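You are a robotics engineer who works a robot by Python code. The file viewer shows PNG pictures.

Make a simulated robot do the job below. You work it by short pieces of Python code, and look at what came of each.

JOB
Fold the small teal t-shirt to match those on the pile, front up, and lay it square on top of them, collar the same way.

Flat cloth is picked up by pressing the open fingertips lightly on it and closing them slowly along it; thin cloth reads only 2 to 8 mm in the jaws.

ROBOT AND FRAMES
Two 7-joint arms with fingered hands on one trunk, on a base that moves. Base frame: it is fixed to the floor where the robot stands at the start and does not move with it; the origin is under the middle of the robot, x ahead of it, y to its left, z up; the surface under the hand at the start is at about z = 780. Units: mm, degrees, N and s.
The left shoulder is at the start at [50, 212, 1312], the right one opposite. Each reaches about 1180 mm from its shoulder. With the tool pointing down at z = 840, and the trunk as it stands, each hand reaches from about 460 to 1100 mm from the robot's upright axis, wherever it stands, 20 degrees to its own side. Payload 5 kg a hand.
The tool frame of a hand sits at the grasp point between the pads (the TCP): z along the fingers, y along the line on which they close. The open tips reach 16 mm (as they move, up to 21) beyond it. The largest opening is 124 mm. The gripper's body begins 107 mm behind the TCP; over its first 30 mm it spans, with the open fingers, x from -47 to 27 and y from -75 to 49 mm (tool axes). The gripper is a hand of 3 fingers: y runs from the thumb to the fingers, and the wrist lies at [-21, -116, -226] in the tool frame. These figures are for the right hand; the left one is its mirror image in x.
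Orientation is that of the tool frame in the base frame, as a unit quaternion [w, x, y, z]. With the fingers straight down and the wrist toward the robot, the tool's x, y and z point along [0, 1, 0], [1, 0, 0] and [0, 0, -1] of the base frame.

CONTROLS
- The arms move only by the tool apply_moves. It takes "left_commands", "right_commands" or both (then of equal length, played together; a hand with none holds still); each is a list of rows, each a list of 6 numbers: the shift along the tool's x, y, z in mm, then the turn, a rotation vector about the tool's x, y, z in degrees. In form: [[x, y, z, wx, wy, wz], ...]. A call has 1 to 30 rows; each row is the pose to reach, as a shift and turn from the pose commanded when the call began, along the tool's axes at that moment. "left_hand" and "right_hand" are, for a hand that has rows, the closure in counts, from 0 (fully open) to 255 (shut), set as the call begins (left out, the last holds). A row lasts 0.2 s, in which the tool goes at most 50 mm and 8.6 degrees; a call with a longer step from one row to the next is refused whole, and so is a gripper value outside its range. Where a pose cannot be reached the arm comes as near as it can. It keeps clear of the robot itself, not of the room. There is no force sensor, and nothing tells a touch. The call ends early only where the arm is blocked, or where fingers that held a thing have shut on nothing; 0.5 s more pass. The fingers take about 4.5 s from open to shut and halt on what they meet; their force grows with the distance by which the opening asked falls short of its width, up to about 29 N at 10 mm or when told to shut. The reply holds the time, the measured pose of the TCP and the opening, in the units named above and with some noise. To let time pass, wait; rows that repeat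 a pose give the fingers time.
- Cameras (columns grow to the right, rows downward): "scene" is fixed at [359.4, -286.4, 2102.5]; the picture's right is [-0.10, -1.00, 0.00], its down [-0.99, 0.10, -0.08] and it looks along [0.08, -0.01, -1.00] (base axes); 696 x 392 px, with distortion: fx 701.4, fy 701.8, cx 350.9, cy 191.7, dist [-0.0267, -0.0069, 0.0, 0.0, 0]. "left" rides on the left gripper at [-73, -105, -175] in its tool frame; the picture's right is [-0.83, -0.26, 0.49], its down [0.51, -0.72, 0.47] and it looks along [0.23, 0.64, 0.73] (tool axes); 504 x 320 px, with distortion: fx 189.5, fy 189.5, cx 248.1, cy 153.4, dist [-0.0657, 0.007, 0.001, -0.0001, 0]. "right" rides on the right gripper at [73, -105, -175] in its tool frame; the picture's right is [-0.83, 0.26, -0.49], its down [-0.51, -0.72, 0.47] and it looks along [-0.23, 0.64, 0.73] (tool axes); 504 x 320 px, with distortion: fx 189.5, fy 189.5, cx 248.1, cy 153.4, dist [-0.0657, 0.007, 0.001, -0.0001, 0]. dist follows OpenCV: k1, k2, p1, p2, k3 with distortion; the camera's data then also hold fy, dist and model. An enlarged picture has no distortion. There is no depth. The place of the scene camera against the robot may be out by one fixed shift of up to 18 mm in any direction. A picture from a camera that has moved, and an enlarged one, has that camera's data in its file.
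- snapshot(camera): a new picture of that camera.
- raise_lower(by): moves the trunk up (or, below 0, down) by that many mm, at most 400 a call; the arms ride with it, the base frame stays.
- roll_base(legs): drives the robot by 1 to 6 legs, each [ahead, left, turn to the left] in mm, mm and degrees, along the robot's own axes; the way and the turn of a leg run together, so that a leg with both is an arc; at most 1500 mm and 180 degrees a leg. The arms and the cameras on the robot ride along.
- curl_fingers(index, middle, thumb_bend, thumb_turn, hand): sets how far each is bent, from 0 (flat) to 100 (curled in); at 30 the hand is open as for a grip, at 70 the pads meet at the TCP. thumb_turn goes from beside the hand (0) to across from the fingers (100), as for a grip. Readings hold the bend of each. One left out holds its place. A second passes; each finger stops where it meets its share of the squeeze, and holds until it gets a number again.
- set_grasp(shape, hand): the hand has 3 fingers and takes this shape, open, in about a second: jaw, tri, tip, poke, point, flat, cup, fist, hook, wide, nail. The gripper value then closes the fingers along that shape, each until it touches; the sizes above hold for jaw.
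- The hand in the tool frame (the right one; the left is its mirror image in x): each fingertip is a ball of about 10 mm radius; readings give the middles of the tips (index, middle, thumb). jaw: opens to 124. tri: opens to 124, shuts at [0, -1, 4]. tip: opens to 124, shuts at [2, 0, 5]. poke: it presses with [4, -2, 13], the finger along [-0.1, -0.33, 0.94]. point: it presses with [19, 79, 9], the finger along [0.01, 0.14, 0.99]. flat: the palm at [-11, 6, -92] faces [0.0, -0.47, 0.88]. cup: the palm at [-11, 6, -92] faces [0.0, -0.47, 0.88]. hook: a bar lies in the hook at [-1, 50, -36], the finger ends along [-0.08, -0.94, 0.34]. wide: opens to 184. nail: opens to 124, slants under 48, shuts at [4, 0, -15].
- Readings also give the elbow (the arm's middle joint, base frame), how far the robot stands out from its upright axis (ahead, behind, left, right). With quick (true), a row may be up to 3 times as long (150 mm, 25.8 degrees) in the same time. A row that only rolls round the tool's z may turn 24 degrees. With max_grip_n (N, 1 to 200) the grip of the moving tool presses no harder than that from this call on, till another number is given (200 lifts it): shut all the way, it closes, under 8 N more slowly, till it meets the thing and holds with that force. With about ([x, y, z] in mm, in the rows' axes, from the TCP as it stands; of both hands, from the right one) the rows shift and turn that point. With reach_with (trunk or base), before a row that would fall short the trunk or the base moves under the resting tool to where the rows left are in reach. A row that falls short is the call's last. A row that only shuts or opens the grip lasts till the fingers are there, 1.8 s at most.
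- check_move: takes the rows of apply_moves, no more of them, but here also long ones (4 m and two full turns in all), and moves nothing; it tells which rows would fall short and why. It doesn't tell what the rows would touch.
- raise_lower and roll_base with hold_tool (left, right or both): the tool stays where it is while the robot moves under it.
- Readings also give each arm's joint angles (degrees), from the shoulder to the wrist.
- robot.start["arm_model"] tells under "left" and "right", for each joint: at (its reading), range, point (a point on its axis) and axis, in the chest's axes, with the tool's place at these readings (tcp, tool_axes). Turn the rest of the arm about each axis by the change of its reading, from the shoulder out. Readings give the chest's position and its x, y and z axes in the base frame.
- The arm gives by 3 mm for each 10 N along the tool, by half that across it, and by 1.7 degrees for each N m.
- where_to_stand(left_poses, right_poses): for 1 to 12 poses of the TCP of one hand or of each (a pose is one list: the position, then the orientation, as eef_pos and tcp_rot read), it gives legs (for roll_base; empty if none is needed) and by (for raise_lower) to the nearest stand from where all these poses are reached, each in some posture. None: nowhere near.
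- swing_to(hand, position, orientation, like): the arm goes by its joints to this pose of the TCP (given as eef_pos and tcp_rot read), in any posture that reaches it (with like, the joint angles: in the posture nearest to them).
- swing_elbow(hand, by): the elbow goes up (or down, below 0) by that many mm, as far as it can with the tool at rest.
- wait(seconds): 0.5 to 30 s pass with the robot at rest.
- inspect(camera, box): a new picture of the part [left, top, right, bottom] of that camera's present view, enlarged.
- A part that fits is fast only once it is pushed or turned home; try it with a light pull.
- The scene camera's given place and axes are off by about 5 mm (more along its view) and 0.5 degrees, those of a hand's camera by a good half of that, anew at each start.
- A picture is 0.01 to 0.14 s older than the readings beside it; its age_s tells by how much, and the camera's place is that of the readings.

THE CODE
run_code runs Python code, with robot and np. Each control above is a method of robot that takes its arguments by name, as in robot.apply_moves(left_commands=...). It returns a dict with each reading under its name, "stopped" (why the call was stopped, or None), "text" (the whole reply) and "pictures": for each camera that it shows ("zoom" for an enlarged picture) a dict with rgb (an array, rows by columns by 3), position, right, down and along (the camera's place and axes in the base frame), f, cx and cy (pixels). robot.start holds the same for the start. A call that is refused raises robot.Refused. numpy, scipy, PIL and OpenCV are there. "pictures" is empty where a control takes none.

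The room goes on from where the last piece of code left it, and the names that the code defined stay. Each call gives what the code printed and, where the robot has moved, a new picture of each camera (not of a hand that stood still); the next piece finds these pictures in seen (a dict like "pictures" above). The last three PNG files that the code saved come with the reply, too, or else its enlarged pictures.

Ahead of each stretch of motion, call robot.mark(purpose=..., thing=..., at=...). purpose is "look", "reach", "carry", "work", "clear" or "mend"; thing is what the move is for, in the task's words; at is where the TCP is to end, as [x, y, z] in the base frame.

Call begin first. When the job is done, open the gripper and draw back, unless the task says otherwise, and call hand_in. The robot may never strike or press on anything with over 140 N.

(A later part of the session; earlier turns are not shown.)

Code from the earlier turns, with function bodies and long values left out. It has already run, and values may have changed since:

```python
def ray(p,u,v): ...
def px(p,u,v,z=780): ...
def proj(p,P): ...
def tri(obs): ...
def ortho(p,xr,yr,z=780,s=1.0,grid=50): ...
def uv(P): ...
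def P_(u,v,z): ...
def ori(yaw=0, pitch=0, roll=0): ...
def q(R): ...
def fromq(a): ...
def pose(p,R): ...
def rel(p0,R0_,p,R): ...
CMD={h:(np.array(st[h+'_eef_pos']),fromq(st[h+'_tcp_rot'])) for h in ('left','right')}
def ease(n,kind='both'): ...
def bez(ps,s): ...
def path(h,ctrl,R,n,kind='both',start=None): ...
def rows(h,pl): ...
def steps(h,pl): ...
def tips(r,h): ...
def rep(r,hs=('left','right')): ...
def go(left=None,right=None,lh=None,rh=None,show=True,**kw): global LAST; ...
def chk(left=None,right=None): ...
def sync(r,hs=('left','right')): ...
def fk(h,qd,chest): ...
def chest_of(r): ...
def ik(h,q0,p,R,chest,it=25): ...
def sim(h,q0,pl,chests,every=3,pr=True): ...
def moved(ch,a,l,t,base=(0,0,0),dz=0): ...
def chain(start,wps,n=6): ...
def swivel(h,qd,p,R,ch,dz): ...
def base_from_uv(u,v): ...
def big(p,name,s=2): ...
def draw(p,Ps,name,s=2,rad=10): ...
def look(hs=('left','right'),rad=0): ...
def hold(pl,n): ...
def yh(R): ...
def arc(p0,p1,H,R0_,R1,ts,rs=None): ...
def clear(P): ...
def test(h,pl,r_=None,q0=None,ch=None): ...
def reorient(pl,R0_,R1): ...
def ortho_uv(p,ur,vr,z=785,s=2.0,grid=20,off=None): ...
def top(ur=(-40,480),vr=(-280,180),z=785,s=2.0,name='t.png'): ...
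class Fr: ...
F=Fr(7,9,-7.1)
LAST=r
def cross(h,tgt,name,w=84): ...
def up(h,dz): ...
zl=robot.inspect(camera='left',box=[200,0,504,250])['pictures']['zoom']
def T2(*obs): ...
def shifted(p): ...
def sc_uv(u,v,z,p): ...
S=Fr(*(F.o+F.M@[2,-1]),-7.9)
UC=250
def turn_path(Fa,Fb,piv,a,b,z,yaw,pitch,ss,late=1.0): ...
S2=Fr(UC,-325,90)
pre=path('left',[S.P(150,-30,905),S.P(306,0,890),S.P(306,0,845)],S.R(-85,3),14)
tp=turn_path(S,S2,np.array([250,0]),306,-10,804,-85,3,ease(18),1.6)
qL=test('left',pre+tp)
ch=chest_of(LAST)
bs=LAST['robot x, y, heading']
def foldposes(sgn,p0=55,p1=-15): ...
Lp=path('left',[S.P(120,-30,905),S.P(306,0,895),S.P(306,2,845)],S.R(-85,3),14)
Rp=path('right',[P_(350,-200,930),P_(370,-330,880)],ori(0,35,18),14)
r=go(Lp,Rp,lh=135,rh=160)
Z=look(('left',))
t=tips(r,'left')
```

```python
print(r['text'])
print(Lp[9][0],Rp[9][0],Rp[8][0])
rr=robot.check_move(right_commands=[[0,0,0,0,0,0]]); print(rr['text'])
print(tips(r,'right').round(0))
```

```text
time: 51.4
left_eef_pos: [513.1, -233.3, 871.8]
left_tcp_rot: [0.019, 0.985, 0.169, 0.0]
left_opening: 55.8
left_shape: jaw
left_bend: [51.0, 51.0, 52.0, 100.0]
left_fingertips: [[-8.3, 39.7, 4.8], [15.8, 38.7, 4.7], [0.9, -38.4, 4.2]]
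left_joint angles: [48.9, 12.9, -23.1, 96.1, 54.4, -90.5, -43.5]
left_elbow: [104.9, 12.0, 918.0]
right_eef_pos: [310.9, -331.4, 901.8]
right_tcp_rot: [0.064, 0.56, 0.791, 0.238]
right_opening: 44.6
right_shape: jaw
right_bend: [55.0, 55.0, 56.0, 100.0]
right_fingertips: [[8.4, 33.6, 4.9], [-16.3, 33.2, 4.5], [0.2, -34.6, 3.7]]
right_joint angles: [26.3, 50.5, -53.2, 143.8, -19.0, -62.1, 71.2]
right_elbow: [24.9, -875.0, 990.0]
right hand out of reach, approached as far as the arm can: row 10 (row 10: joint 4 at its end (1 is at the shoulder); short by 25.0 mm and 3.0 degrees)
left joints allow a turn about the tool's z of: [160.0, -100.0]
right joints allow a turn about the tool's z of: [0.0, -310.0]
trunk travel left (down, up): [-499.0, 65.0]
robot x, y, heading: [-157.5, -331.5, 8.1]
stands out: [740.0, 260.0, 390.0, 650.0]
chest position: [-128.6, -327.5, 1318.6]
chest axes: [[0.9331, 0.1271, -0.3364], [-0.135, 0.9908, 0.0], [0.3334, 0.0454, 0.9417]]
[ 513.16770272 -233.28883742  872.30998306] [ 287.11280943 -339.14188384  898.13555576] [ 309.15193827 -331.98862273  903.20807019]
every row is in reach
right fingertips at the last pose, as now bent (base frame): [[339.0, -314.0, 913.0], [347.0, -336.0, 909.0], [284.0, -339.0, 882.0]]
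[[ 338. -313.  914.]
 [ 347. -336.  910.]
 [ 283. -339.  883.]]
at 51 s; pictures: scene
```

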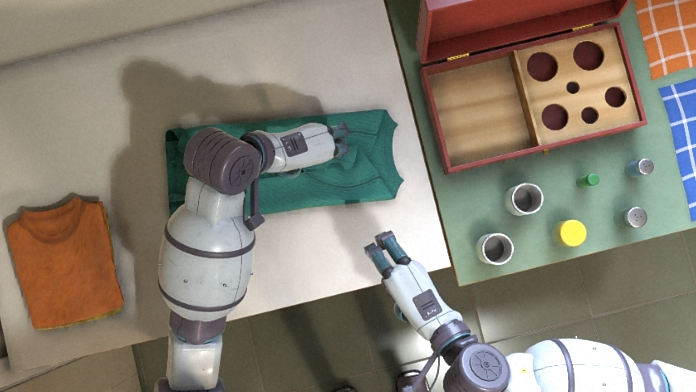

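```python
sync(r)
_go=go
def go(left=None,right=None,**kw):
    a={}
    if left: a['left_commands']=rows('left',left)
    if right: a['right_commands']=rows('right',right)
    t=robot.check_move(**a)['text']
    if 'every row is in reach' not in t: raise RuntimeError(t)
    r=_go(left,right,**kw)
    if r['stopped'] or 'out of reach' in r['text']:
        print('SHORT',r['text']); sync(r); raise RuntimeError('short')
    return r
for n,a in {'thumb spot':(440,415),'finger spot':(425,225),'tip':(475,212),'crease hi':(372,200),'crease lo':(405,410),'free lo':(478,420)}.items(): print(n,S.ab(px(Z['left'],a[0]/2,a[1]/2,810)).round(0))
Rp=path('right',[P_(365,-275,860),P_(375,-345,850),P_(375,-365,815)],ori(0,58,18),12)
test('right',Rp); chk(None,Rp)
```

```text
thumb spot [274.  -9.]
finger spot [340.  -5.]
tip [341. -24.]
crease hi [356.  16.]
crease lo [277.   3.]
free lo [271. -21.]
right clear jars/wall/pile+table [186. 768. 223.] at [2 0 3] elbow 125.0 144.0 j6 -61.0 j7 72.0 125.0 err 0.0 end [  -3.   48.  -55.  125. -105.  -56.  125.]
R steps (np.float64(18.2), np.float64(3.6))
every row is in reach
at 51 s; pictures: scene
```

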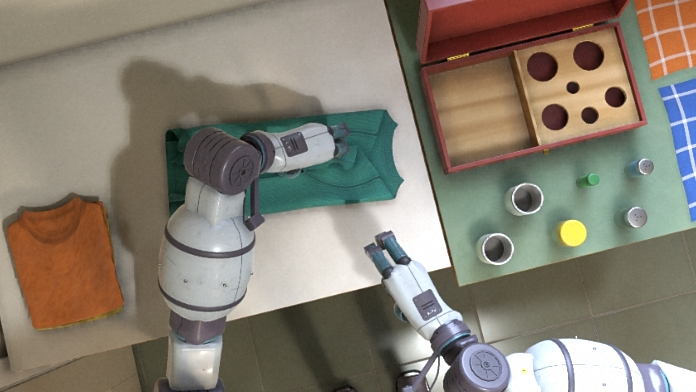

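```python
Lp=path('left',[S.P(307,2,850),S.P(307,2,822),S.P(307,-9,803)],S.R(-87,2),12)
robot.mark(purpose='work',thing='press the curled cuff of the teal t-shirt flat',at=[float(a) for a in Lp[-1][0]])
r=go(Lp,Rp)
Z=look(('left',)); T=top(ur=(-40,480),vr=(-200,160))
zr=cross('right',S.P(306,-10,800),'r.png',130)
```

```text
t 54.3 stopped None
left pos [ 509.  -258.8  805.9] uv [312.2 -41.8] err [ 1.6 -0.3  2.9] rot err [-0.5 -0.2  0.2] open 58.3 bend [51.0, 51.0, 50.0, 100.0]
   tips tool [[-8.3, 39.7, 4.8], [15.8, 38.7, 4.7], [0.1, -40.2, 3.0]] uvz [[351.3, -53.4, 802.8], [352.3, -29.3, 803.0], [272.3, -38.4, 801.1]]
   joints [49.9, 11.8, -27.9, 86.4, 60.0, -89.7, -61.0] elbow [112.9, 1.0, 920.9]
right pos [ 197.5 -366.4  814.3] uv [ 375.1 -365.3] err [-0.3 -0.2 -0.7] rot err [ 0.   0.1 -0. ] open 44.6 bend [55.0, 55.0, 56.0, 100.0]
   tips tool [[8.4, 33.6, 4.9], [-16.3, 33.2, 4.5], [0.2, -34.6, 3.7]] uvz [[365.7, -345.7, 841.7], [389.3, -339.8, 837.5], [373.8, -380.8, 783.2]]
   joints [-2.0, 48.4, -55.6, 124.8, -104.4, -56.0, 124.5] elbow [-141.3, -884.0, 989.0]
at 54 s; pictures: scene, right, left, l.png, t.png, r.png
```

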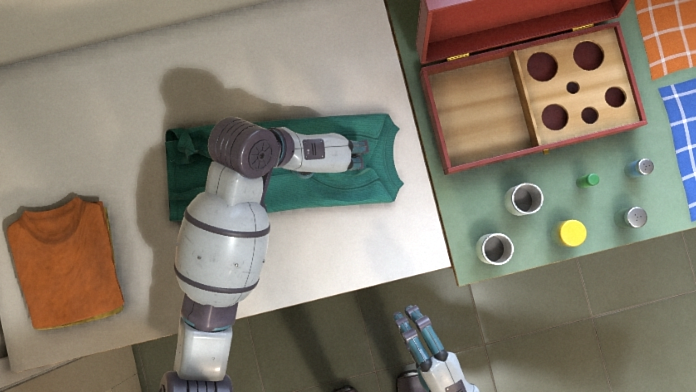

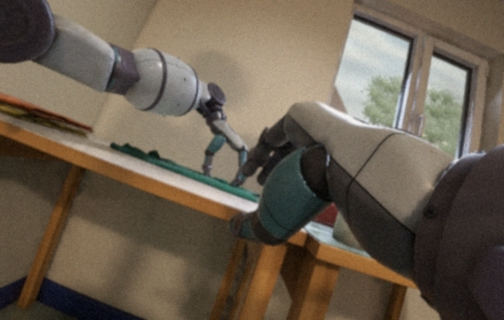

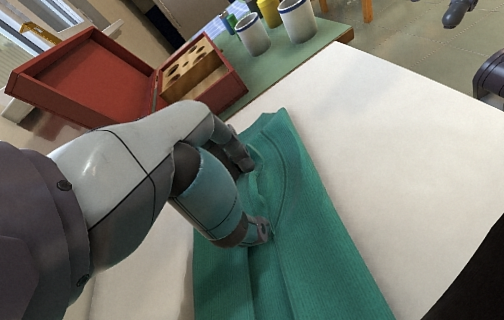

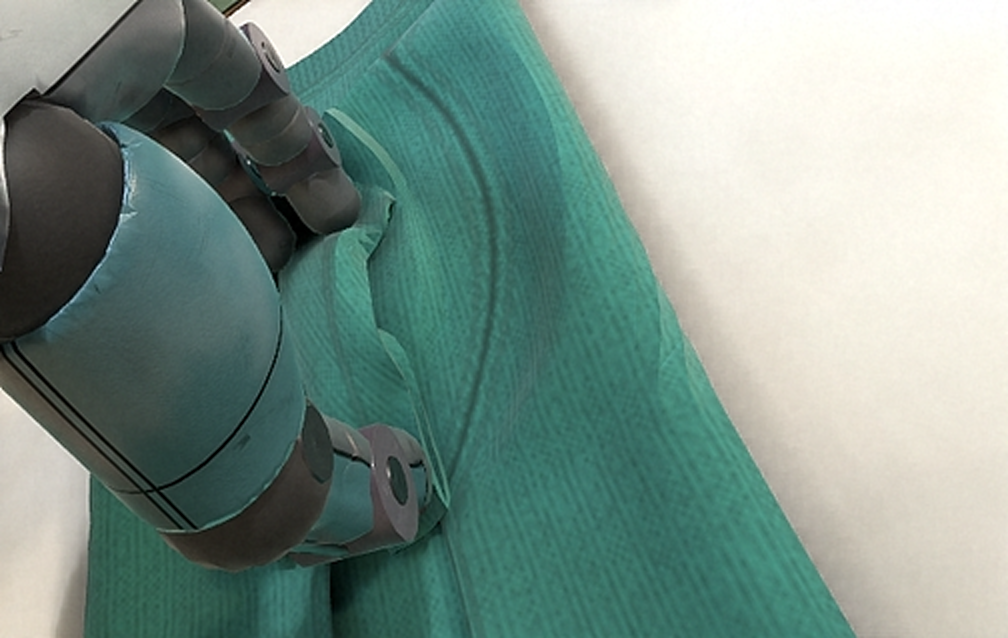

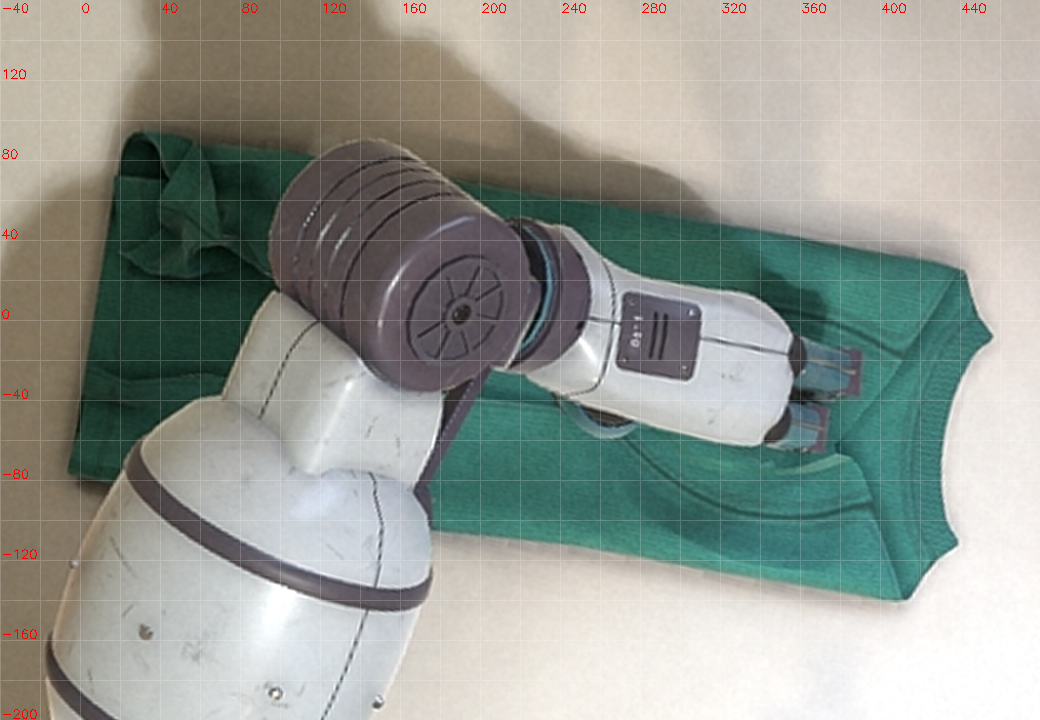

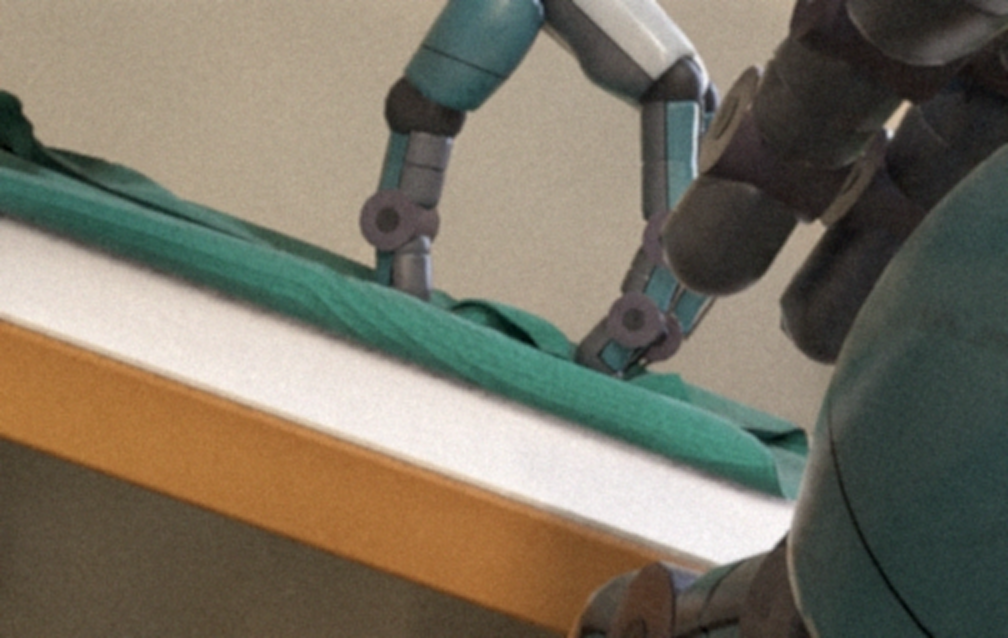

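```python
S=Fr(7,7,-8.8); S2=Fr(UC,-322,90)
a_,b_=S.ab(CMD['left'][0]); yaw_=-87-7.9+8.8; print(a_,b_)
tp=turn_path(S,S2,np.array([250,0]),a_,b_,804,yaw_,2,ease(24),1.8)
test('left',tp); chk(tp)
robot.mark(purpose='work',thing='turn the teal t-shirt so that its hem overhangs the front edge',at=[float(a) for a in tp[-1][0]])
r=go(tp[:11])
Z=look(('left',)); T=top(ur=(-40,480),vr=(-320,200))
```

```text
308.82630631943186 -3.140513886662011
left clear jars/wall/pile+table [278. 307.  84.] at [23  0 17] elbow 87.0 105.0 j6 -89.0 j7 -60.0 20.0 err 0.2 end [ 32.  -3. -17. 105. -13. -81.  20.]
L steps (np.float64(4.9), np.float64(5.6))
every row is in reach
t 57.0 stopped None
left pos [ 540.6 -245.1  806.3] uv [303.1  -8.6] err [0.9 0.2 2.3] rot err [-0.6 -0.  -0.1] open 58.0 bend [51.0, 51.0, 51.0, 100.0]
   tips tool [[-8.3, 39.7, 4.8], [15.5, 38.9, 4.7], [-0.2, -39.8, 3.9]] uvz [[339.4, 9.8, 803.3], [323.9, 27.9, 803.1], [272.3, -33.6, 800.7]]
   joints [43.6, 12.5, -26.7, 96.2, 36.9, -74.8, -20.4] elbow [67.9, 2.1, 894.9]
at 57 s; pictures: scene, left, l.png, t.png
```

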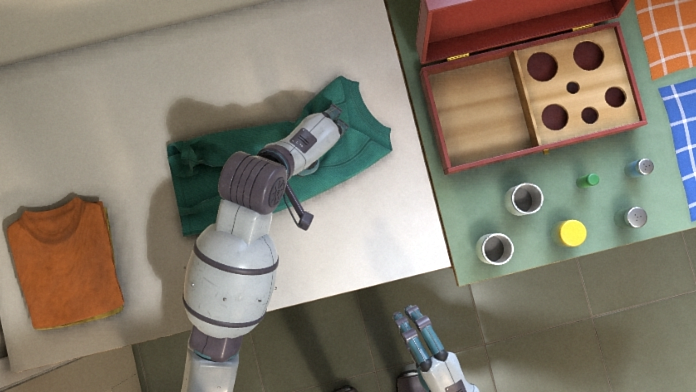

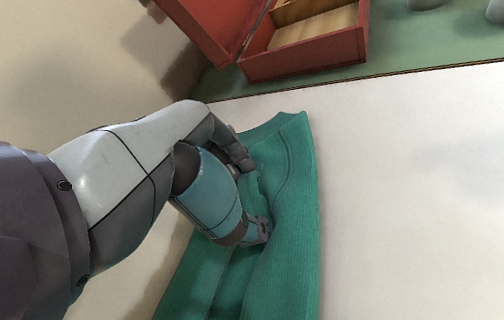

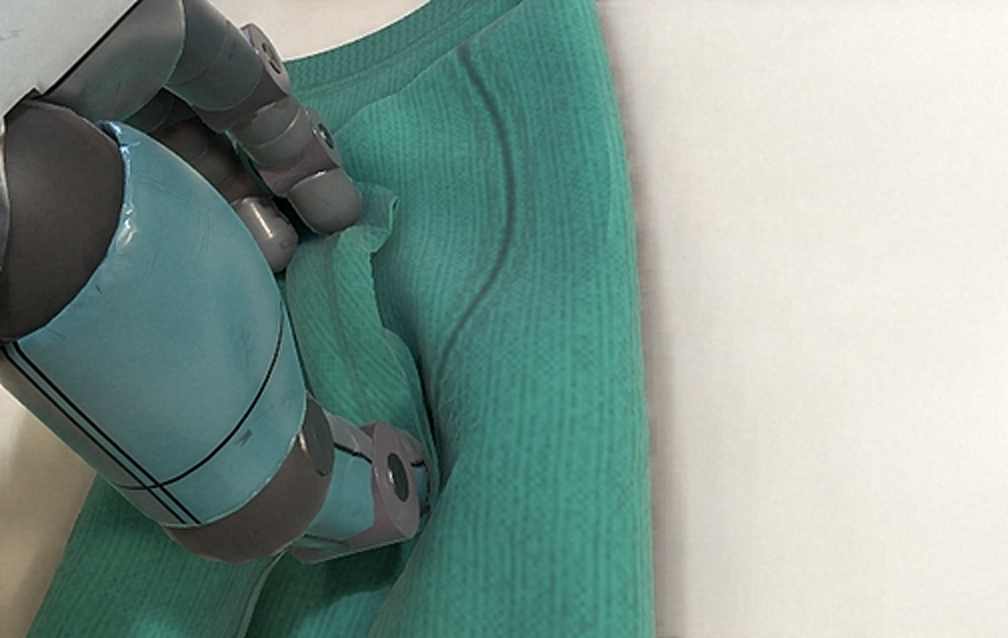

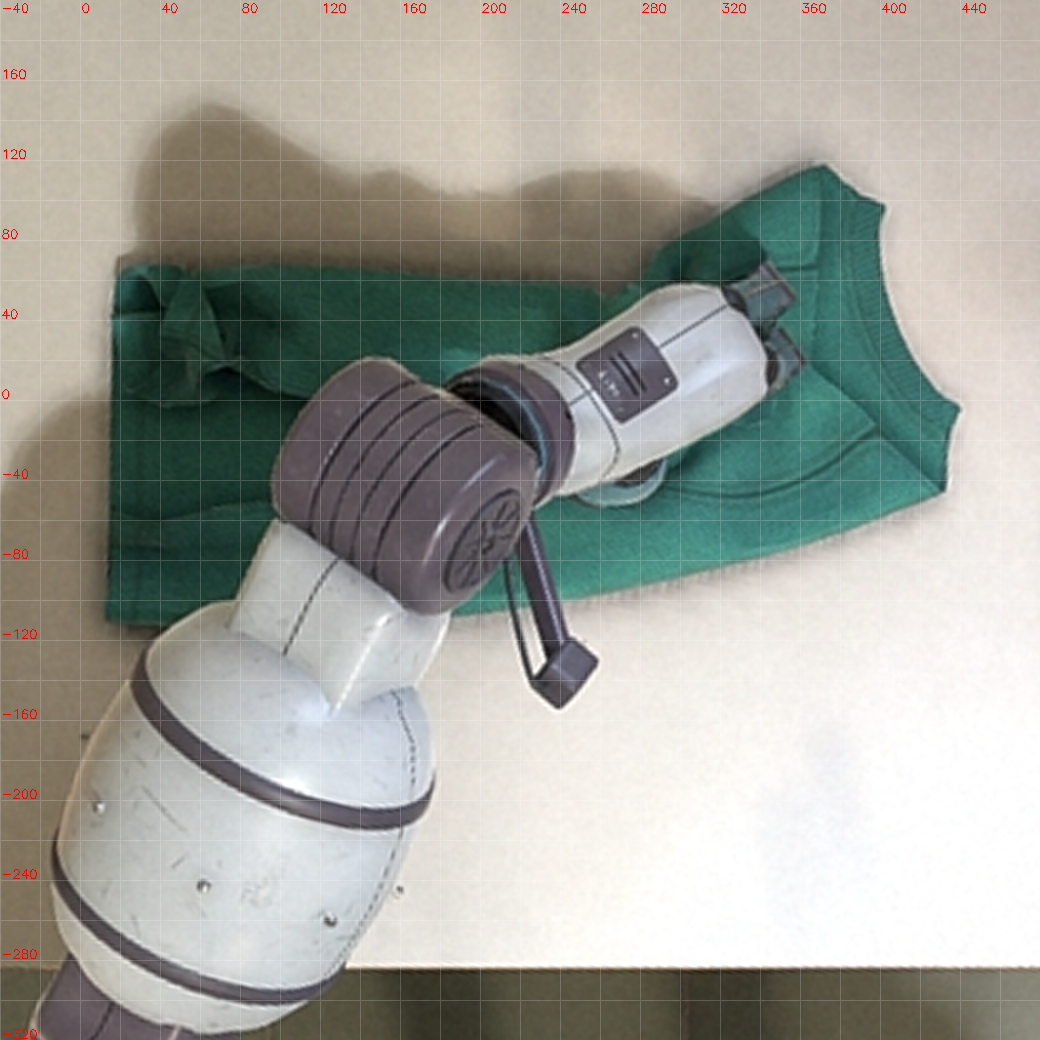

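```python
C=Fr(0,0,20.5); C.o=np.array([421,47])-C.M@[444,0]; H=Fr(15,-22,-1.3)
lp=H.P(98,-3,797.5); rp=C.P(352,0,799.5)
Lp=path('left',[up('left',75),H.P(230,0,900),H.P(98,-3,880),H.P(98,-3,825)],H.R(-90,1),18)
Rp=path('right',[P_(375,-345,880),P_(365,-270,890),P_(350,-100,900),C.P(352,0,900),C.P(352,0,835)],C.R(0,1),18)
test('left',Lp);test('right',Rp);chk(Lp,Rp)
def campos(h,p,R): return p+R.apply([73 if h=='right' else -73,-105,-175])
def body(h,p,R):
    s=1 if h=='right' else -1
    return p+R.apply(np.array([[0,0,0],[0,45,-40],[0,-40,-40],[0,30,-100],[-10*s,-40,-130],[-21*s,-116,-226],[73*s,-105,-175]]))
def handgap(Lp,Rp): return round(min(np.linalg.norm(body('left',*a)[:,None]-body('right',*b)[None],axis=-1).min() for a,b in zip(Lp,Rp)))
print('gap',handgap(Lp,Rp)); print([ (round(uv(p)[1]),round(p[2])) for p,_ in Rp])
```

```text
left clear jars/wall/pile+table [359. 177.  97.] at [ 0 15  0] elbow 87.0 99.0 j6 -92.0 j7 -66.0 -21.0 err 0.2 end [ 50.  28. -22.  87.  72. -92. -66.]
right clear jars/wall/pile+table [112. 715. 177.] at [10 17 11] elbow 102.0 140.0 j6 -66.0 j7 38.0 122.0 err 0.2 end [ 63.  33. -59. 102.  31. -66.  38.]
L steps (np.float64(22.3), np.float64(3.1))
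R steps (np.float64(43.1), np.float64(4.5))
every row is in reach
gap 134
[(-363, 821), (-358, 831), (-350, 842), (-337, 853), (-317, 864), (-291, 873), (-259, 880), (-220, 886), (-178, 889), (-135, 890), (-95, 889), (-59, 886), (-30, 879), (-9, 871), (5, 861), (12, 851), (14, 841), (15, 835)]
at 57 s; pictures: scene
```

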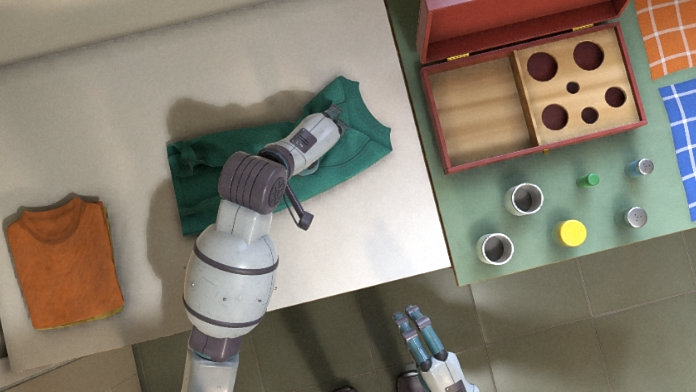

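```python
robot.mark(purpose='mend',thing='take both halves of the teal t-shirt to straighten it',at=[float(a) for a in Rp[-1][0]])
r=go(Lp,Rp,lh=165,rh=130)
T=top(ur=(-40,480),vr=(-200,200))
zl=robot.inspect(camera='left',box=[170,40,420,290])['pictures']['zoom']
zr=robot.inspect(camera='right',box=[40,60,340,290])['pictures']['zoom']
draw(zl,[np.r_[a[:2],785] for a in tips(r,'left')],'l.png',rad=3); draw(zr,[np.r_[a[:2],790] for a in tips(r,'right')],'r.png',rad=3)
```

```text
t 58.6 stopped stopped in row 5 (left hand): the held thing left the tool; the commanded pose is now the measured one
left pos [ 536.  -232.1  848.6] uv [289.6 -11.4] err [  40.5 -172.7   23.6] rot err [-0.9 -0.6 32.8] open 41.4 bend [56.0, 56.0, 57.0, 100.0]
   tips tool [[-8.9, 30.9, 4.9], [14.1, 31.4, 5.2], [0.7, -31.7, 3.2]] uvz [[320.7, -2.7, 844.8], [309.1, 17.2, 844.6], [262.3, -27.2, 844.3]]
   joints [46.8, 14.8, -26.5, 98.2, 43.7, -79.9, -25.1] elbow [87.0, 22.9, 911.1]
right pos [ 238.2 -357.1  859.1] uv [ 371.6 -323.7] err [-330.   -83.9   24.1] rot err [ 26.8 -39.2  -7.7] open 57.6 bend [51.0, 50.0, 52.0, 100.0]
   tips tool [[8.2, 39.6, 5.1], [-16.3, 39.9, 5.5], [0.0, -41.0, 4.1]] uvz [[358.8, -295.8, 885.9], [382.1, -288.8, 882.8], [374.1, -348.4, 826.2]]
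   joints [0.2, 50.3, -49.8, 136.6, -75.4, -47.2, 99.6] elbow [-120.0, -893.9, 996.0]
!!! time: 58.6
left_eef_pos: [536.0, -232.1, 848.6]
left_tcp_rot: [0.016, 0.941, 0.338, 0.008]
left_opening: 41.4
left_shape: jaw
left_bend: [56.0, 56.0, 57.0, 100.0]
left_fingertips: [[-8.9, 30.9, 4.9], [14.1, 31.4, 5.2], [0.7, -31.7, 3.2]]
left_joint angles: [46.8, 14.8, -26.5, 98.2, 43.7, -79.9, -25.1]
left_elbow: [87.0, 22.9, 911.1]
right_eef_pos: [238.2, -357.1, 859.1]
right_tcp_rot: [0.174, 0.521, 0.749, 0.371]
right_opening: 57.6
right_shape: jaw
right_bend: [51.0, 50.0, 52.0, 100.0]
right_fingertips: [[8.2, 39.6, 5.1], [-16.3, 39.9, 5.5], [0.0, -41.0, 4.1]]
right_joint angles: [0.2, 50.3, -49.8, 136.6, -75.4, -47.2, 99.6]
right_elbow: [-120.0, -893.9, 996.0]
left joints allow a turn about the tool's z of: [170.0, -140.0]
right joints allow a turn about the tool's z of: [100.0, -140.0]
trunk travel left (down, up): [-499.0, 65.0]
robot x, y, heading: [-157.5, -331.5, 8.1]
stands out: [760.0, 260.0, 400.0, 650.0]
chest position: [-127.8, -327.3, 1318.4]
chest axes: [[0.9327, 0.1269, -0.3376], [-0.1349, 0.9909, -0.0002], [0.3345, 0.0458, 0.9413]]
stopped in row 5 (left hand): the held thing left the tool; the commanded pose is now the measured one
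SHORT time: 58.6
left_eef_pos: [536.0, -232.1, 848.6]
left_tcp_rot: [0.016, 0.941, 0.338, 0.008]
left_opening: 41.4
left_shape: jaw
left_bend: [56.0, 56.0, 57.0, 100.0]
left_fingertips: [[-8.9, 30.9, 4.9], [14.1, 31.4, 5.2], [0.7, -31.7, 3.2]]
left_joint angles: [46.8, 14.8, -26.5, 98.2, 43.7, -79.9, -25.1]
left_elbow: [87.0, 22.9, 911.1]
right_eef_pos: [238.2, -357.1, 859.1]
right_tcp_rot: [0.174, 0.521, 0.749, 0.371]
right_opening: 57.6
right_shape: jaw
right_bend: [51.0, 50.0, 52.0, 100.0]
right_fingertips: [[8.2, 39.6, 5.1], [-16.3, 39.9, 5.5], [0.0, -41.0, 4.1]]
right_joint angles: [0.2, 50.3, -49.8, 136.6, -75.4, -47.2, 99.6]
right_elbow: [-120.0, -893.9, 996.0]
left joints allow a turn about the tool's z of: [170.0, -140.0]
right joints allow a turn about the tool's z of: [100.0, -140.0]
trunk travel left (down, up): [-499.0, 65.0]
robot x, y, heading: [-157.5, -331.5, 8.1]
stands out: [760.0, 260.0, 400.0, 650.0]
chest position: [-127.8, -327.3, 1318.4]
chest axes: [[0.9327, 0.1269, -0.3376], [-0.1349, 0.9909, -0.0002], [0.3345, 0.0458, 0.9413]]
stopped in row 5 (left hand): the held thing left the tool; the commanded pose is now the measured one
Traceback (most recent call last):
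  File "code44", line 3, in <module>
    r=go(Lp,Rp,lh=165,rh=130)
  File "code40", line 12, in go
    print('SHORT',r['text']); sync(r); raise RuntimeError('short')
                                       ^^^^^^^^^^^^^^^^^^^^^^^^^^^
RuntimeError: short
at 59 s; pictures: scene, right, left
```

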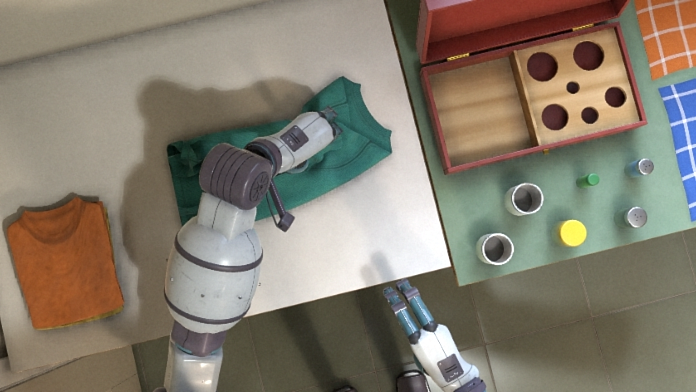

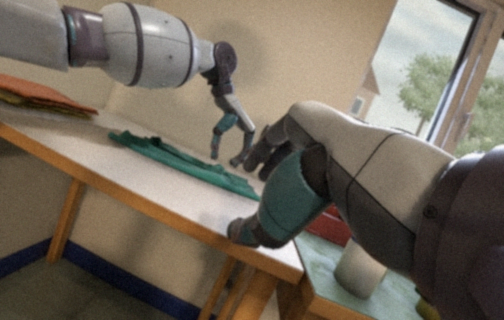

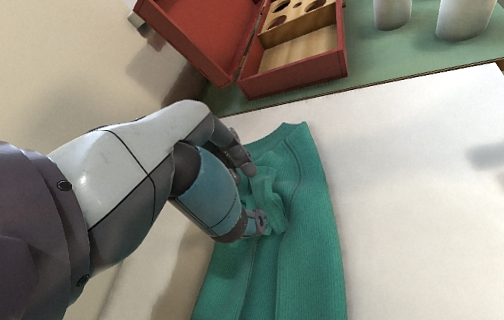

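```python
Lp=path('left',[H.P(230,0,885),H.P(98,-3,880),H.P(98,-3,825)],H.R(-90,1),14)
Rp=path('right',[P_(365,-250,895),P_(350,-100,900),C.P(352,0,900),C.P(352,0,835)],C.R(0,1),14)
print('gap',handgap(Lp,Rp),steps('right',Rp))
r=go(Lp,Rp)
T=top(ur=(-40,480),vr=(-200,200))
zl=robot.inspect(camera='left',box=[170,40,420,290])['pictures']['zoom']
zr=robot.inspect(camera='right',box=[40,60,340,290])['pictures']['zoom']
draw(zl,[np.r_[a[:2],785] for a in tips(r,'left')],'l.png',rad=3); draw(zr,[np.r_[a[:2],790] for a in tips(r,'right')],'r.png',rad=3)
```

```text
gap 141 (np.float64(43.9), np.float64(4.7))
t 61.7 stopped None
left pos [495.6 -59.4 824.6] uv [112.9 -27.2] err [ 0.1  0.  -0.4] rot err [-0.2  0.1  0.1] open 41.8 bend [56.0, 56.0, 57.0, 100.0]
   tips tool [[-8.9, 30.9, 4.9], [14.1, 31.4, 5.2], [0.2, -33.6, 2.9]] uvz [[143.7, -36.7, 820.3], [144.7, -13.7, 820.0], [79.4, -26.3, 821.0]]
   joints [49.6, 28.1, -22.6, 87.5, 72.0, -91.3, -66.0] elbow [73.1, 127.9, 957.0]
right pos [ 567.8 -272.5  834.6] uv [334.   14.5] err [-0.4  0.7 -0.4] rot err [-0.  -0.2 -0.1] open 57.6 bend [51.0, 50.0, 51.0, 100.0]
   tips tool [[8.2, 39.6, 5.1], [-16.3, 39.9, 5.5], [0.0, -41.0, 4.1]] uvz [[312.5, 48.8, 830.3], [335.4, 57.7, 829.9], [348.3, -23.9, 829.7]]
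   joints [63.1, 33.2, -59.3, 101.8, 30.6, -66.6, 38.0] elbow [248.0, -729.0, 1021.2]
at 62 s; pictures: scene, right, left, t.png, l.png, r.png
```

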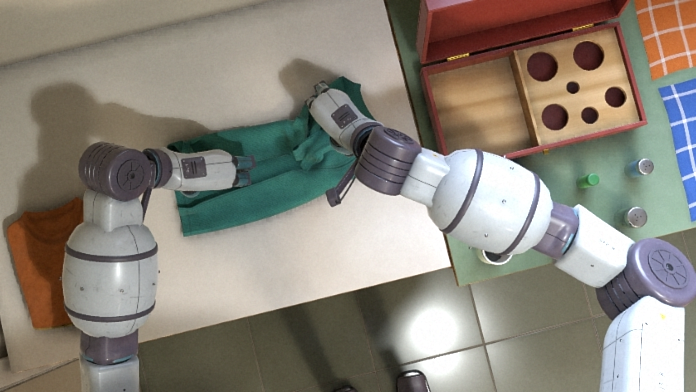

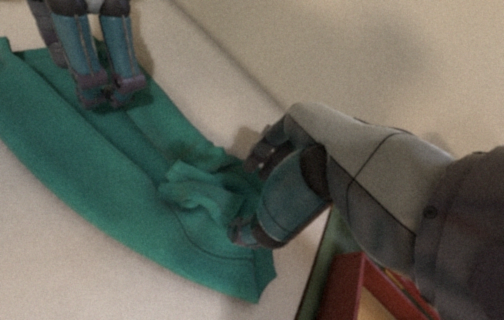

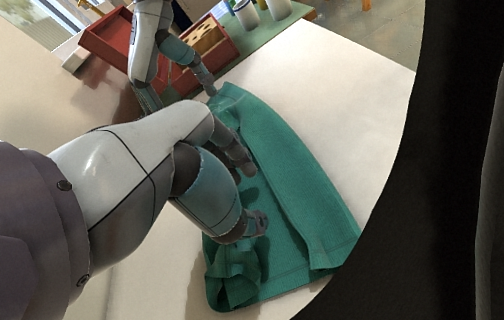

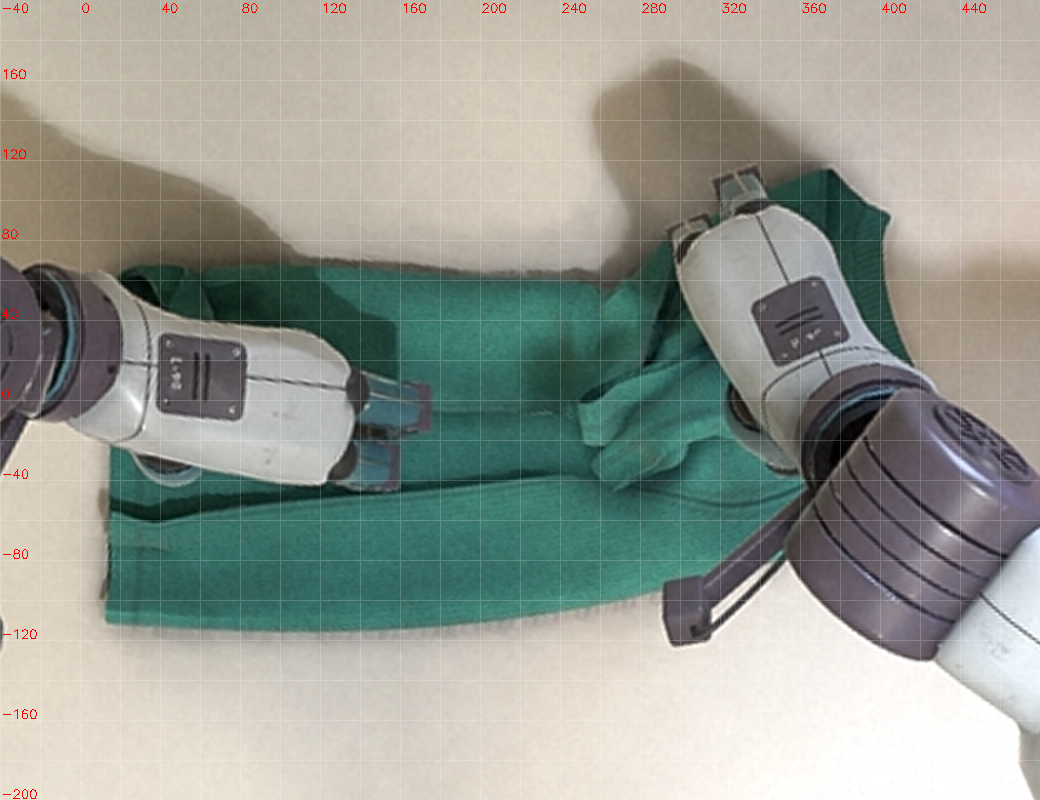

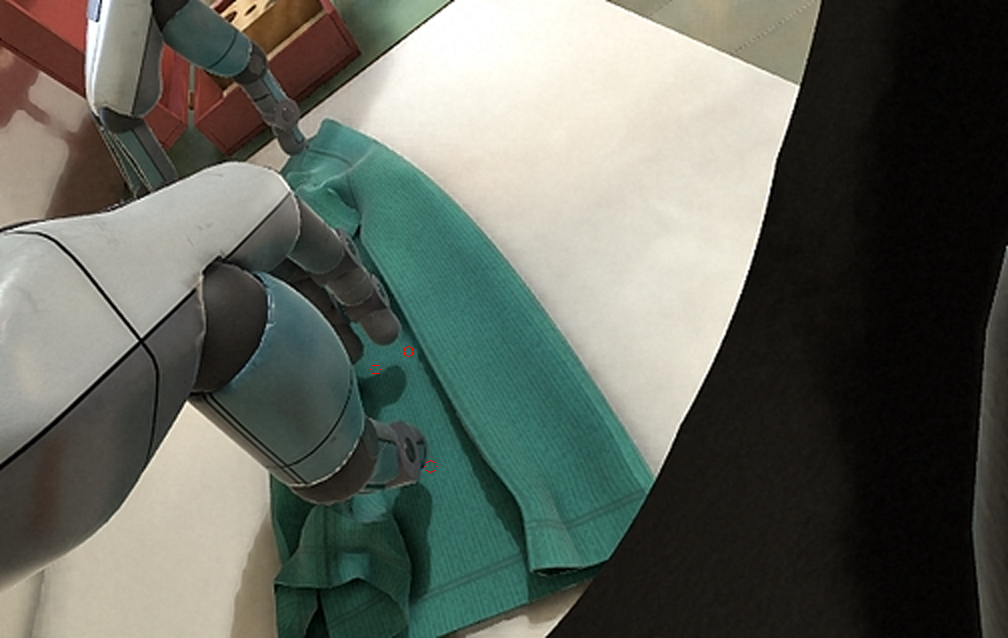

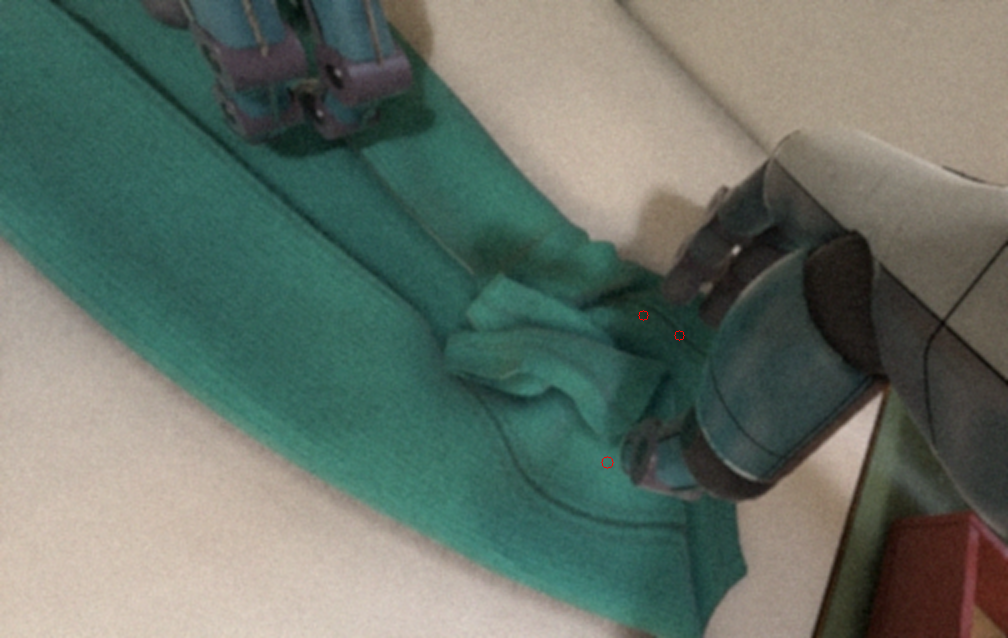

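```python
lp=H.P(96,-3,797.5); rp=C.P(366,0,799.5)
r=go(path('left',[H.P(96,-3,815),lp],H.R(-90,1.5),5,'out'),path('right',[C.P(366,0,825),rp],C.R(0,1),5,'out'))
PR0=uv(rp); PL0=uv(lp); d0=np.linalg.norm(PR0-PL0); th0=np.degrees(np.arctan2(*(PR0-PL0)[::-1])); D1=267
PR1=np.array([UC,-322+96+D1]); print(d0,th0,PR1)
tl=[];tr=[]
for s in ease(26):
    k=min(1,s/0.33); k=k*k*(3-2*k)
    th=th0+(90-th0)*s; d=d0+(D1-d0)*k
    PR=PR0+(PR1-PR0)*s+np.array([0,22*np.sin(np.pi*s)]); PL=PR-d*np.array([np.cos(np.radians(th)),np.sin(np.radians(th))])
    tl.append((P_(*PL,797.5),ori(th+(-1.3-th0)*(1-k)-90,1.5))); tr.append((P_(*PR,799.5),ori(th+(20.5-th0)*(1-k),1)))
test('left',tl);test('right',tr);chk(tl,tr);print('gap',handgap(tl,tr))
robot.mark(purpose='work',thing='straighten the teal t-shirt and turn it so that its hem overhangs the front edge',at=[float(a) for a in tr[-1][0]])
r=go(tl[:11],tr[:11])
T=top(ur=(-40,480),vr=(-300,200))
zl=robot.inspect(camera='left',box=[170,40,420,290])['pictures']['zoom']; big(zl,'l.png')
zr=robot.inspect(camera='right',box=[0,20,340,290])['pictures']['zoom']; big(zr,'r.png')
```

```text
t 63.2 stopped None
left pos [494.8 -57.4 800.3] uv [110.8 -27.7] err [-0.5  0.   2.8] rot err [ 0.2 -0.1  0.2] open 42.5 bend [56.0, 56.0, 57.0, 100.0]
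   tips tool [[-8.9, 30.9, 4.9], [14.1, 31.4, 5.2], [0.2, -33.6, 2.9]] uvz [[141.7, -37.1, 796.1], [142.6, -14.1, 795.8], [77.3, -26.8, 796.7]]
   joints [48.7, 27.8, -23.0, 85.5, 71.6, -89.6, -68.3] elbow [67.9, 125.1, 952.1]
right pos [ 573.8 -285.4  800.4] uv [347.6  18.6] err [-1.1  0.1  0.9] rot err [ 0.1 -0.2 -0.1] open 57.6 bend [51.0, 50.0, 52.0, 100.0]
   tips tool [[8.2, 39.6, 5.1], [-16.3, 39.9, 5.5], [0.0, -41.0, 4.1]] uvz [[326.1, 53.0, 796.1], [349.0, 61.8, 795.8], [361.9, -19.7, 795.4]]
   joints [61.0, 33.5, -59.4, 98.8, 29.7, -62.5, 36.7] elbow [237.1, -732.0, 1012.0]
241.6201300891748 11.183104852942604 [250  41]
left clear jars/wall/pile+table [291. 150.  82.] at [25  7  3] elbow 86.0 131.0 j6 -89.0 j7 -68.0 20.0 err 0.2 end [  9.   2. -23. 130. -16. -83.  20.]
right clear jars/wall/pile+table [ 92. 688. 157.] at [ 0 25  0] elbow 70.0 98.0 j6 -63.0 j7 -55.0 35.0 err 0.1 end [ 75.  21. -67.  70.  88. -63. -55.]
L steps (np.float64(15.0), np.float64(5.8))
R steps (np.float64(5.7), np.float64(4.2))
every row is in reach
gap 199
t 66.0 stopped None
left pos [392.8 -71.9 800.3] uv [ 110.9 -130.7] err [-0.   0.9  2.8] rot err [ 0.2  0.4 -0.2] open 42.1 bend [56.0, 56.0, 57.0, 100.0]
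   tips tool [[-8.9, 30.9, 4.9], [14.1, 31.4, 5.2], [1.1, -33.4, 4.8]] uvz [[139.9, -116.5, 796.0], [124.8, -99.1, 795.7], [85.5, -152.2, 794.9]]
   joints [24.7, 29.0, -11.9, 115.3, 46.8, -75.9, -23.2] elbow [-98.1, 117.1, 893.9]
right pos [ 597.7 -243.   799.6] uv [309.   48.2] err [-0.7  0.2  0.1] rot err [-0.2 -0.1 -0.2] open 60.8 bend [51.0, 51.0, 50.0, 100.0]
   tips tool [[8.2, 39.6, 5.1], [-15.7, 40.7, 3.8], [-0.5, -40.8, 2.5]] uvz [[276.3, 72.2, 795.1], [293.4, 89.0, 796.5], [336.7, 18.3, 796.5]]
   joints [68.3, 30.8, -64.4, 89.0, 49.3, -53.0, 9.5] elbow [276.0, -704.8, 1039.9]
at 66 s; pictures: scene, right, left, t.png, l.png, r.png
```

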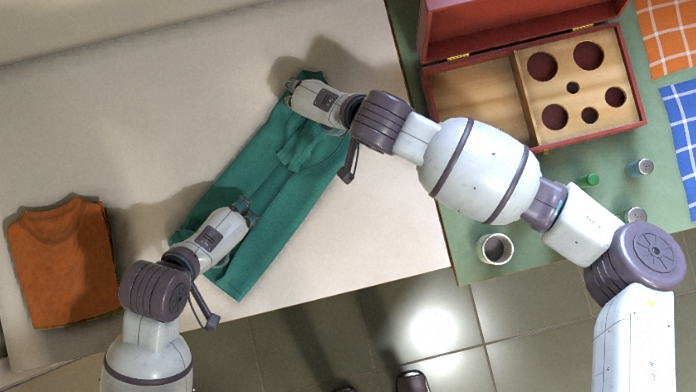

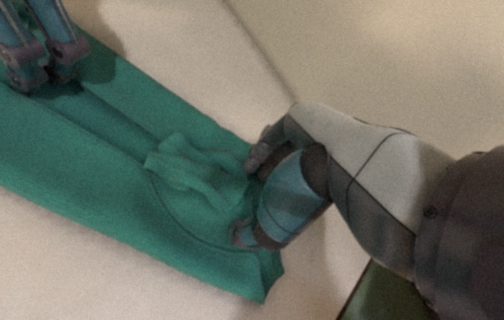

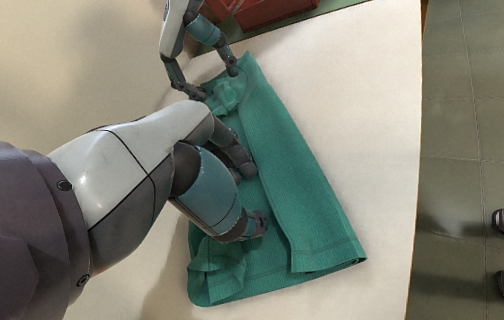

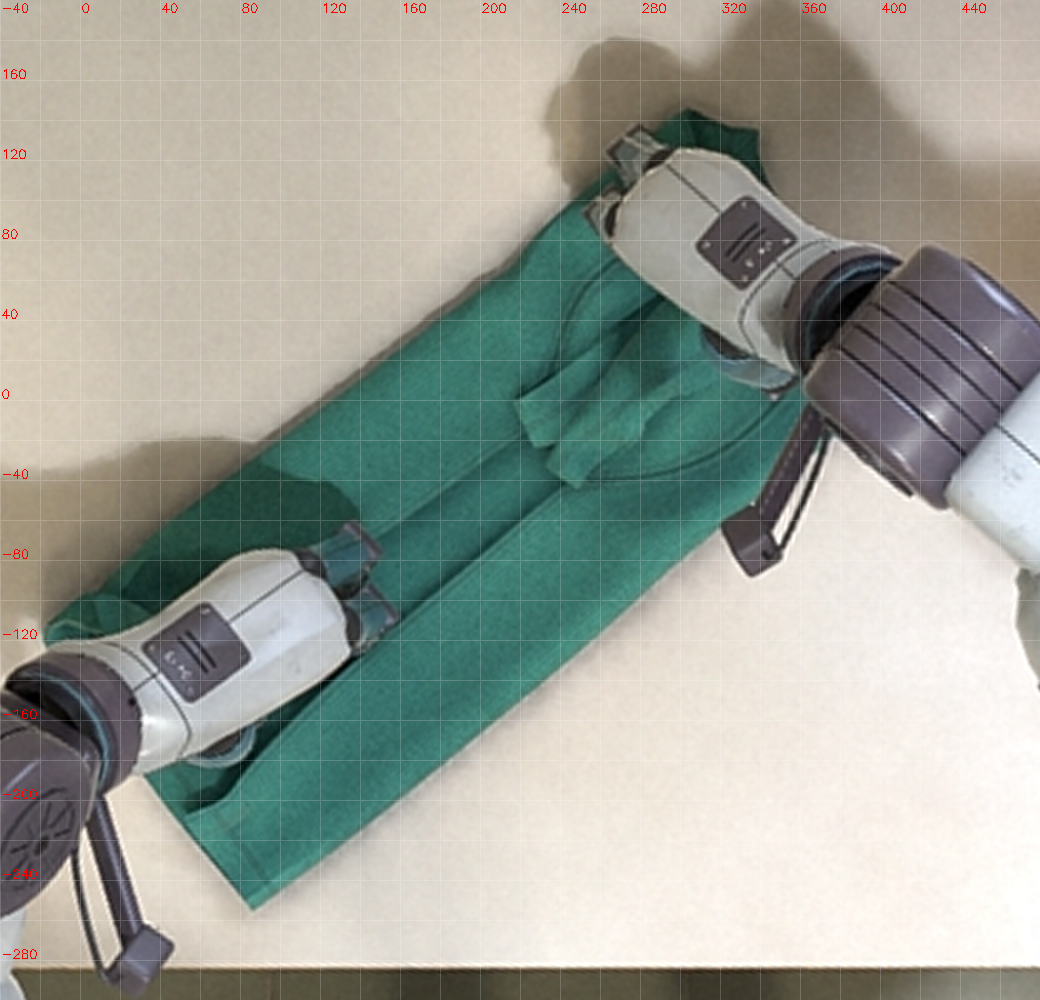

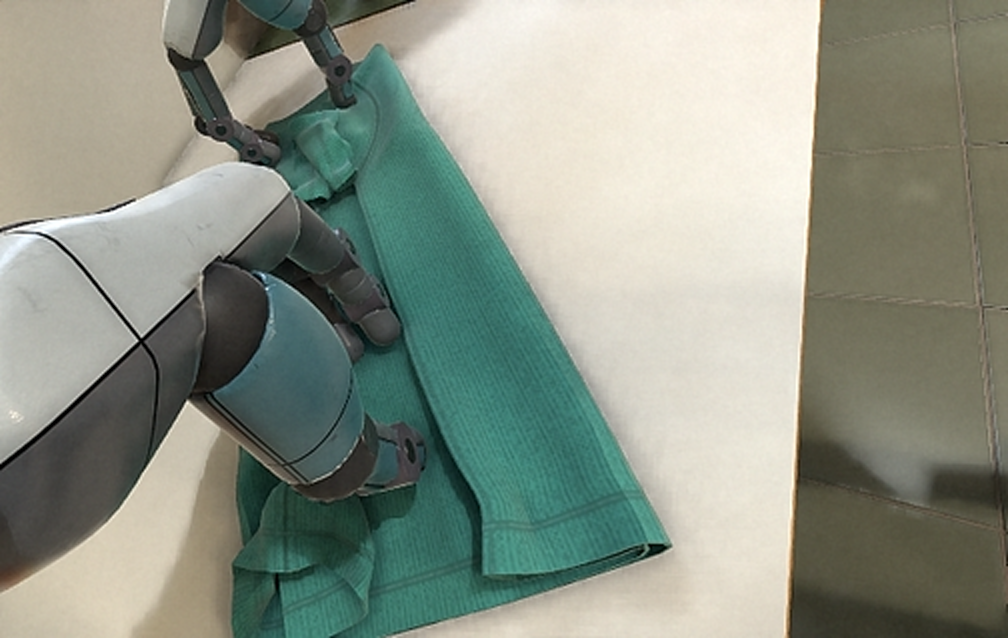

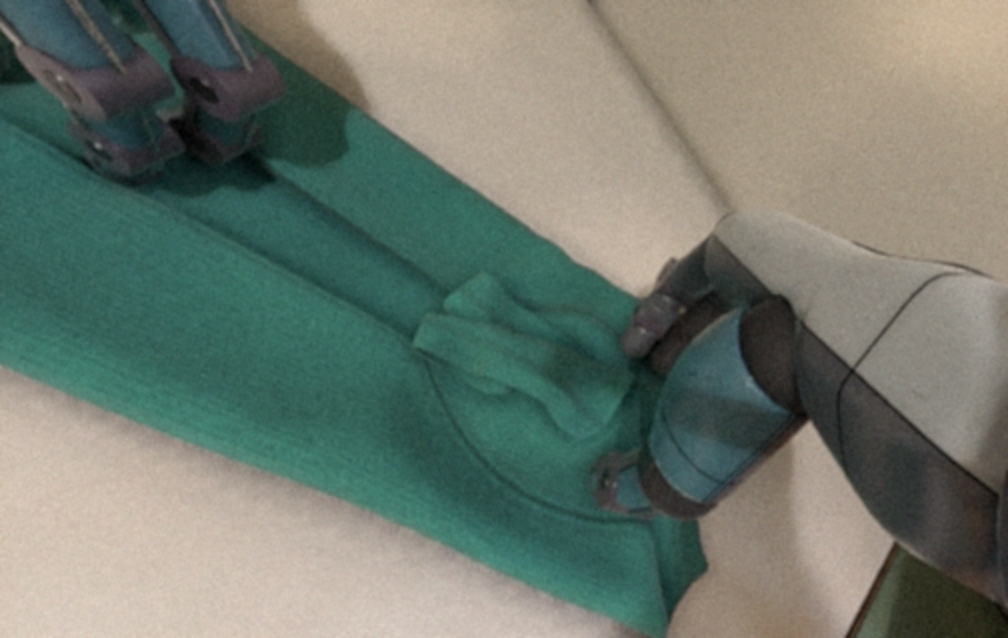

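```python
PRa=uv(CMD['right'][0]); PLa=uv(CMD['left'][0]); tha=np.degrees(np.arctan2(*(PRa-PLa)[::-1])); print(tha,np.linalg.norm(PRa-PLa))
Sn=Fr(34,-187.5,38); print(Sn.ab(CMD['left'][0]),Sn.ab(CMD['right'][0]))
S2=Fr(UC,-324,90); PR1=uv(S2.P(*Sn.ab(CMD['right'][0]),0)); th1=tha+52
tl=[];tr=[]
for s in ease(15):
    th=tha+(th1-tha)*s; d=267+2*s
    PR=PRa+(PR1-PRa)*s+np.array([0,12*np.sin(np.pi*s)]); PL=PR-d*np.array([np.cos(np.radians(th)),np.sin(np.radians(th))])
    tl.append((P_(*PL,798),ori(th-90,1.5))); tr.append((P_(*PR,798.3),ori(th,1)))
test('left',tl);test('right',tr);print('gap',handgap(tl,tr),steps('left',tl))
r=go(tl,tr)
T=top(ur=(60,440),vr=(-360,180),s=1.8)
zl=robot.inspect(camera='left',box=[120,0,504,300])['pictures']['zoom']; big(zl,'l.png')
zr=robot.inspect(camera='right',box=[0,20,340,290])['pictures']['zoom']; big(zr,'r.png')
```

```text
42.30896222752871 267.0
[96.21492448 -3.23249416] [362.46022044  16.82847234]
left clear jars/wall/pile+table [282. 166. 123.] at [14  0  0] elbow 116.0 131.0 j6 -84.0 j7 -22.0 22.0 err 0.2 end [  8.  -0. -24. 130. -21. -84.  22.]
right clear jars/wall/pile+table [110. 669. 169.] at [ 0 14  0] elbow 68.0 88.0 j6 -64.0 j7 -59.0 7.0 err 0.1 end [ 76.  19. -68.  68.  89. -64. -59.]
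gap 212 (np.float64(16.5), np.float64(4.8))
t 69.5 stopped None
left pos [ 314.3 -226.1  800.7] uv [ 252.6 -230. ] err [-0.4  0.8  2.7] rot err [ 0.2  0.1 -0.3] open 43.9 bend [56.0, 56.0, 55.0, 100.0]
   tips tool [[-8.9, 30.9, 4.9], [14.1, 31.4, 5.2], [-1.0, -33.2, 3.0]] uvz [[259.2, -198.5, 796.5], [236.3, -199.6, 796.3], [255.9, -263.0, 796.9]]
   joints [14.6, 12.1, -32.1, 130.2, -16.1, -88.8, 35.6] elbow [-161.0, -36.1, 839.1]
right pos [ 577.1 -168.8  799.9] uv [232.7  38.2] err [-0.3  0.5  1.6] rot err [ 0.  -0.1  0.2] open 61.6 bend [51.0, 50.0, 52.0, 100.0]
   tips tool [[8.2, 39.6, 5.1], [-16.3, 41.1, 5.2], [0.0, -41.8, 3.2]] uvz [[193.7, 27.0, 795.5], [190.3, 51.3, 795.5], [274.3, 41.5, 796.0]]
   joints [75.9, 19.0, -67.2, 68.1, 88.9, -64.7, -59.5] elbow [324.8, -604.9, 1066.1]
at 70 s; pictures: scene, right, left, t.png, l.png, r.png
```

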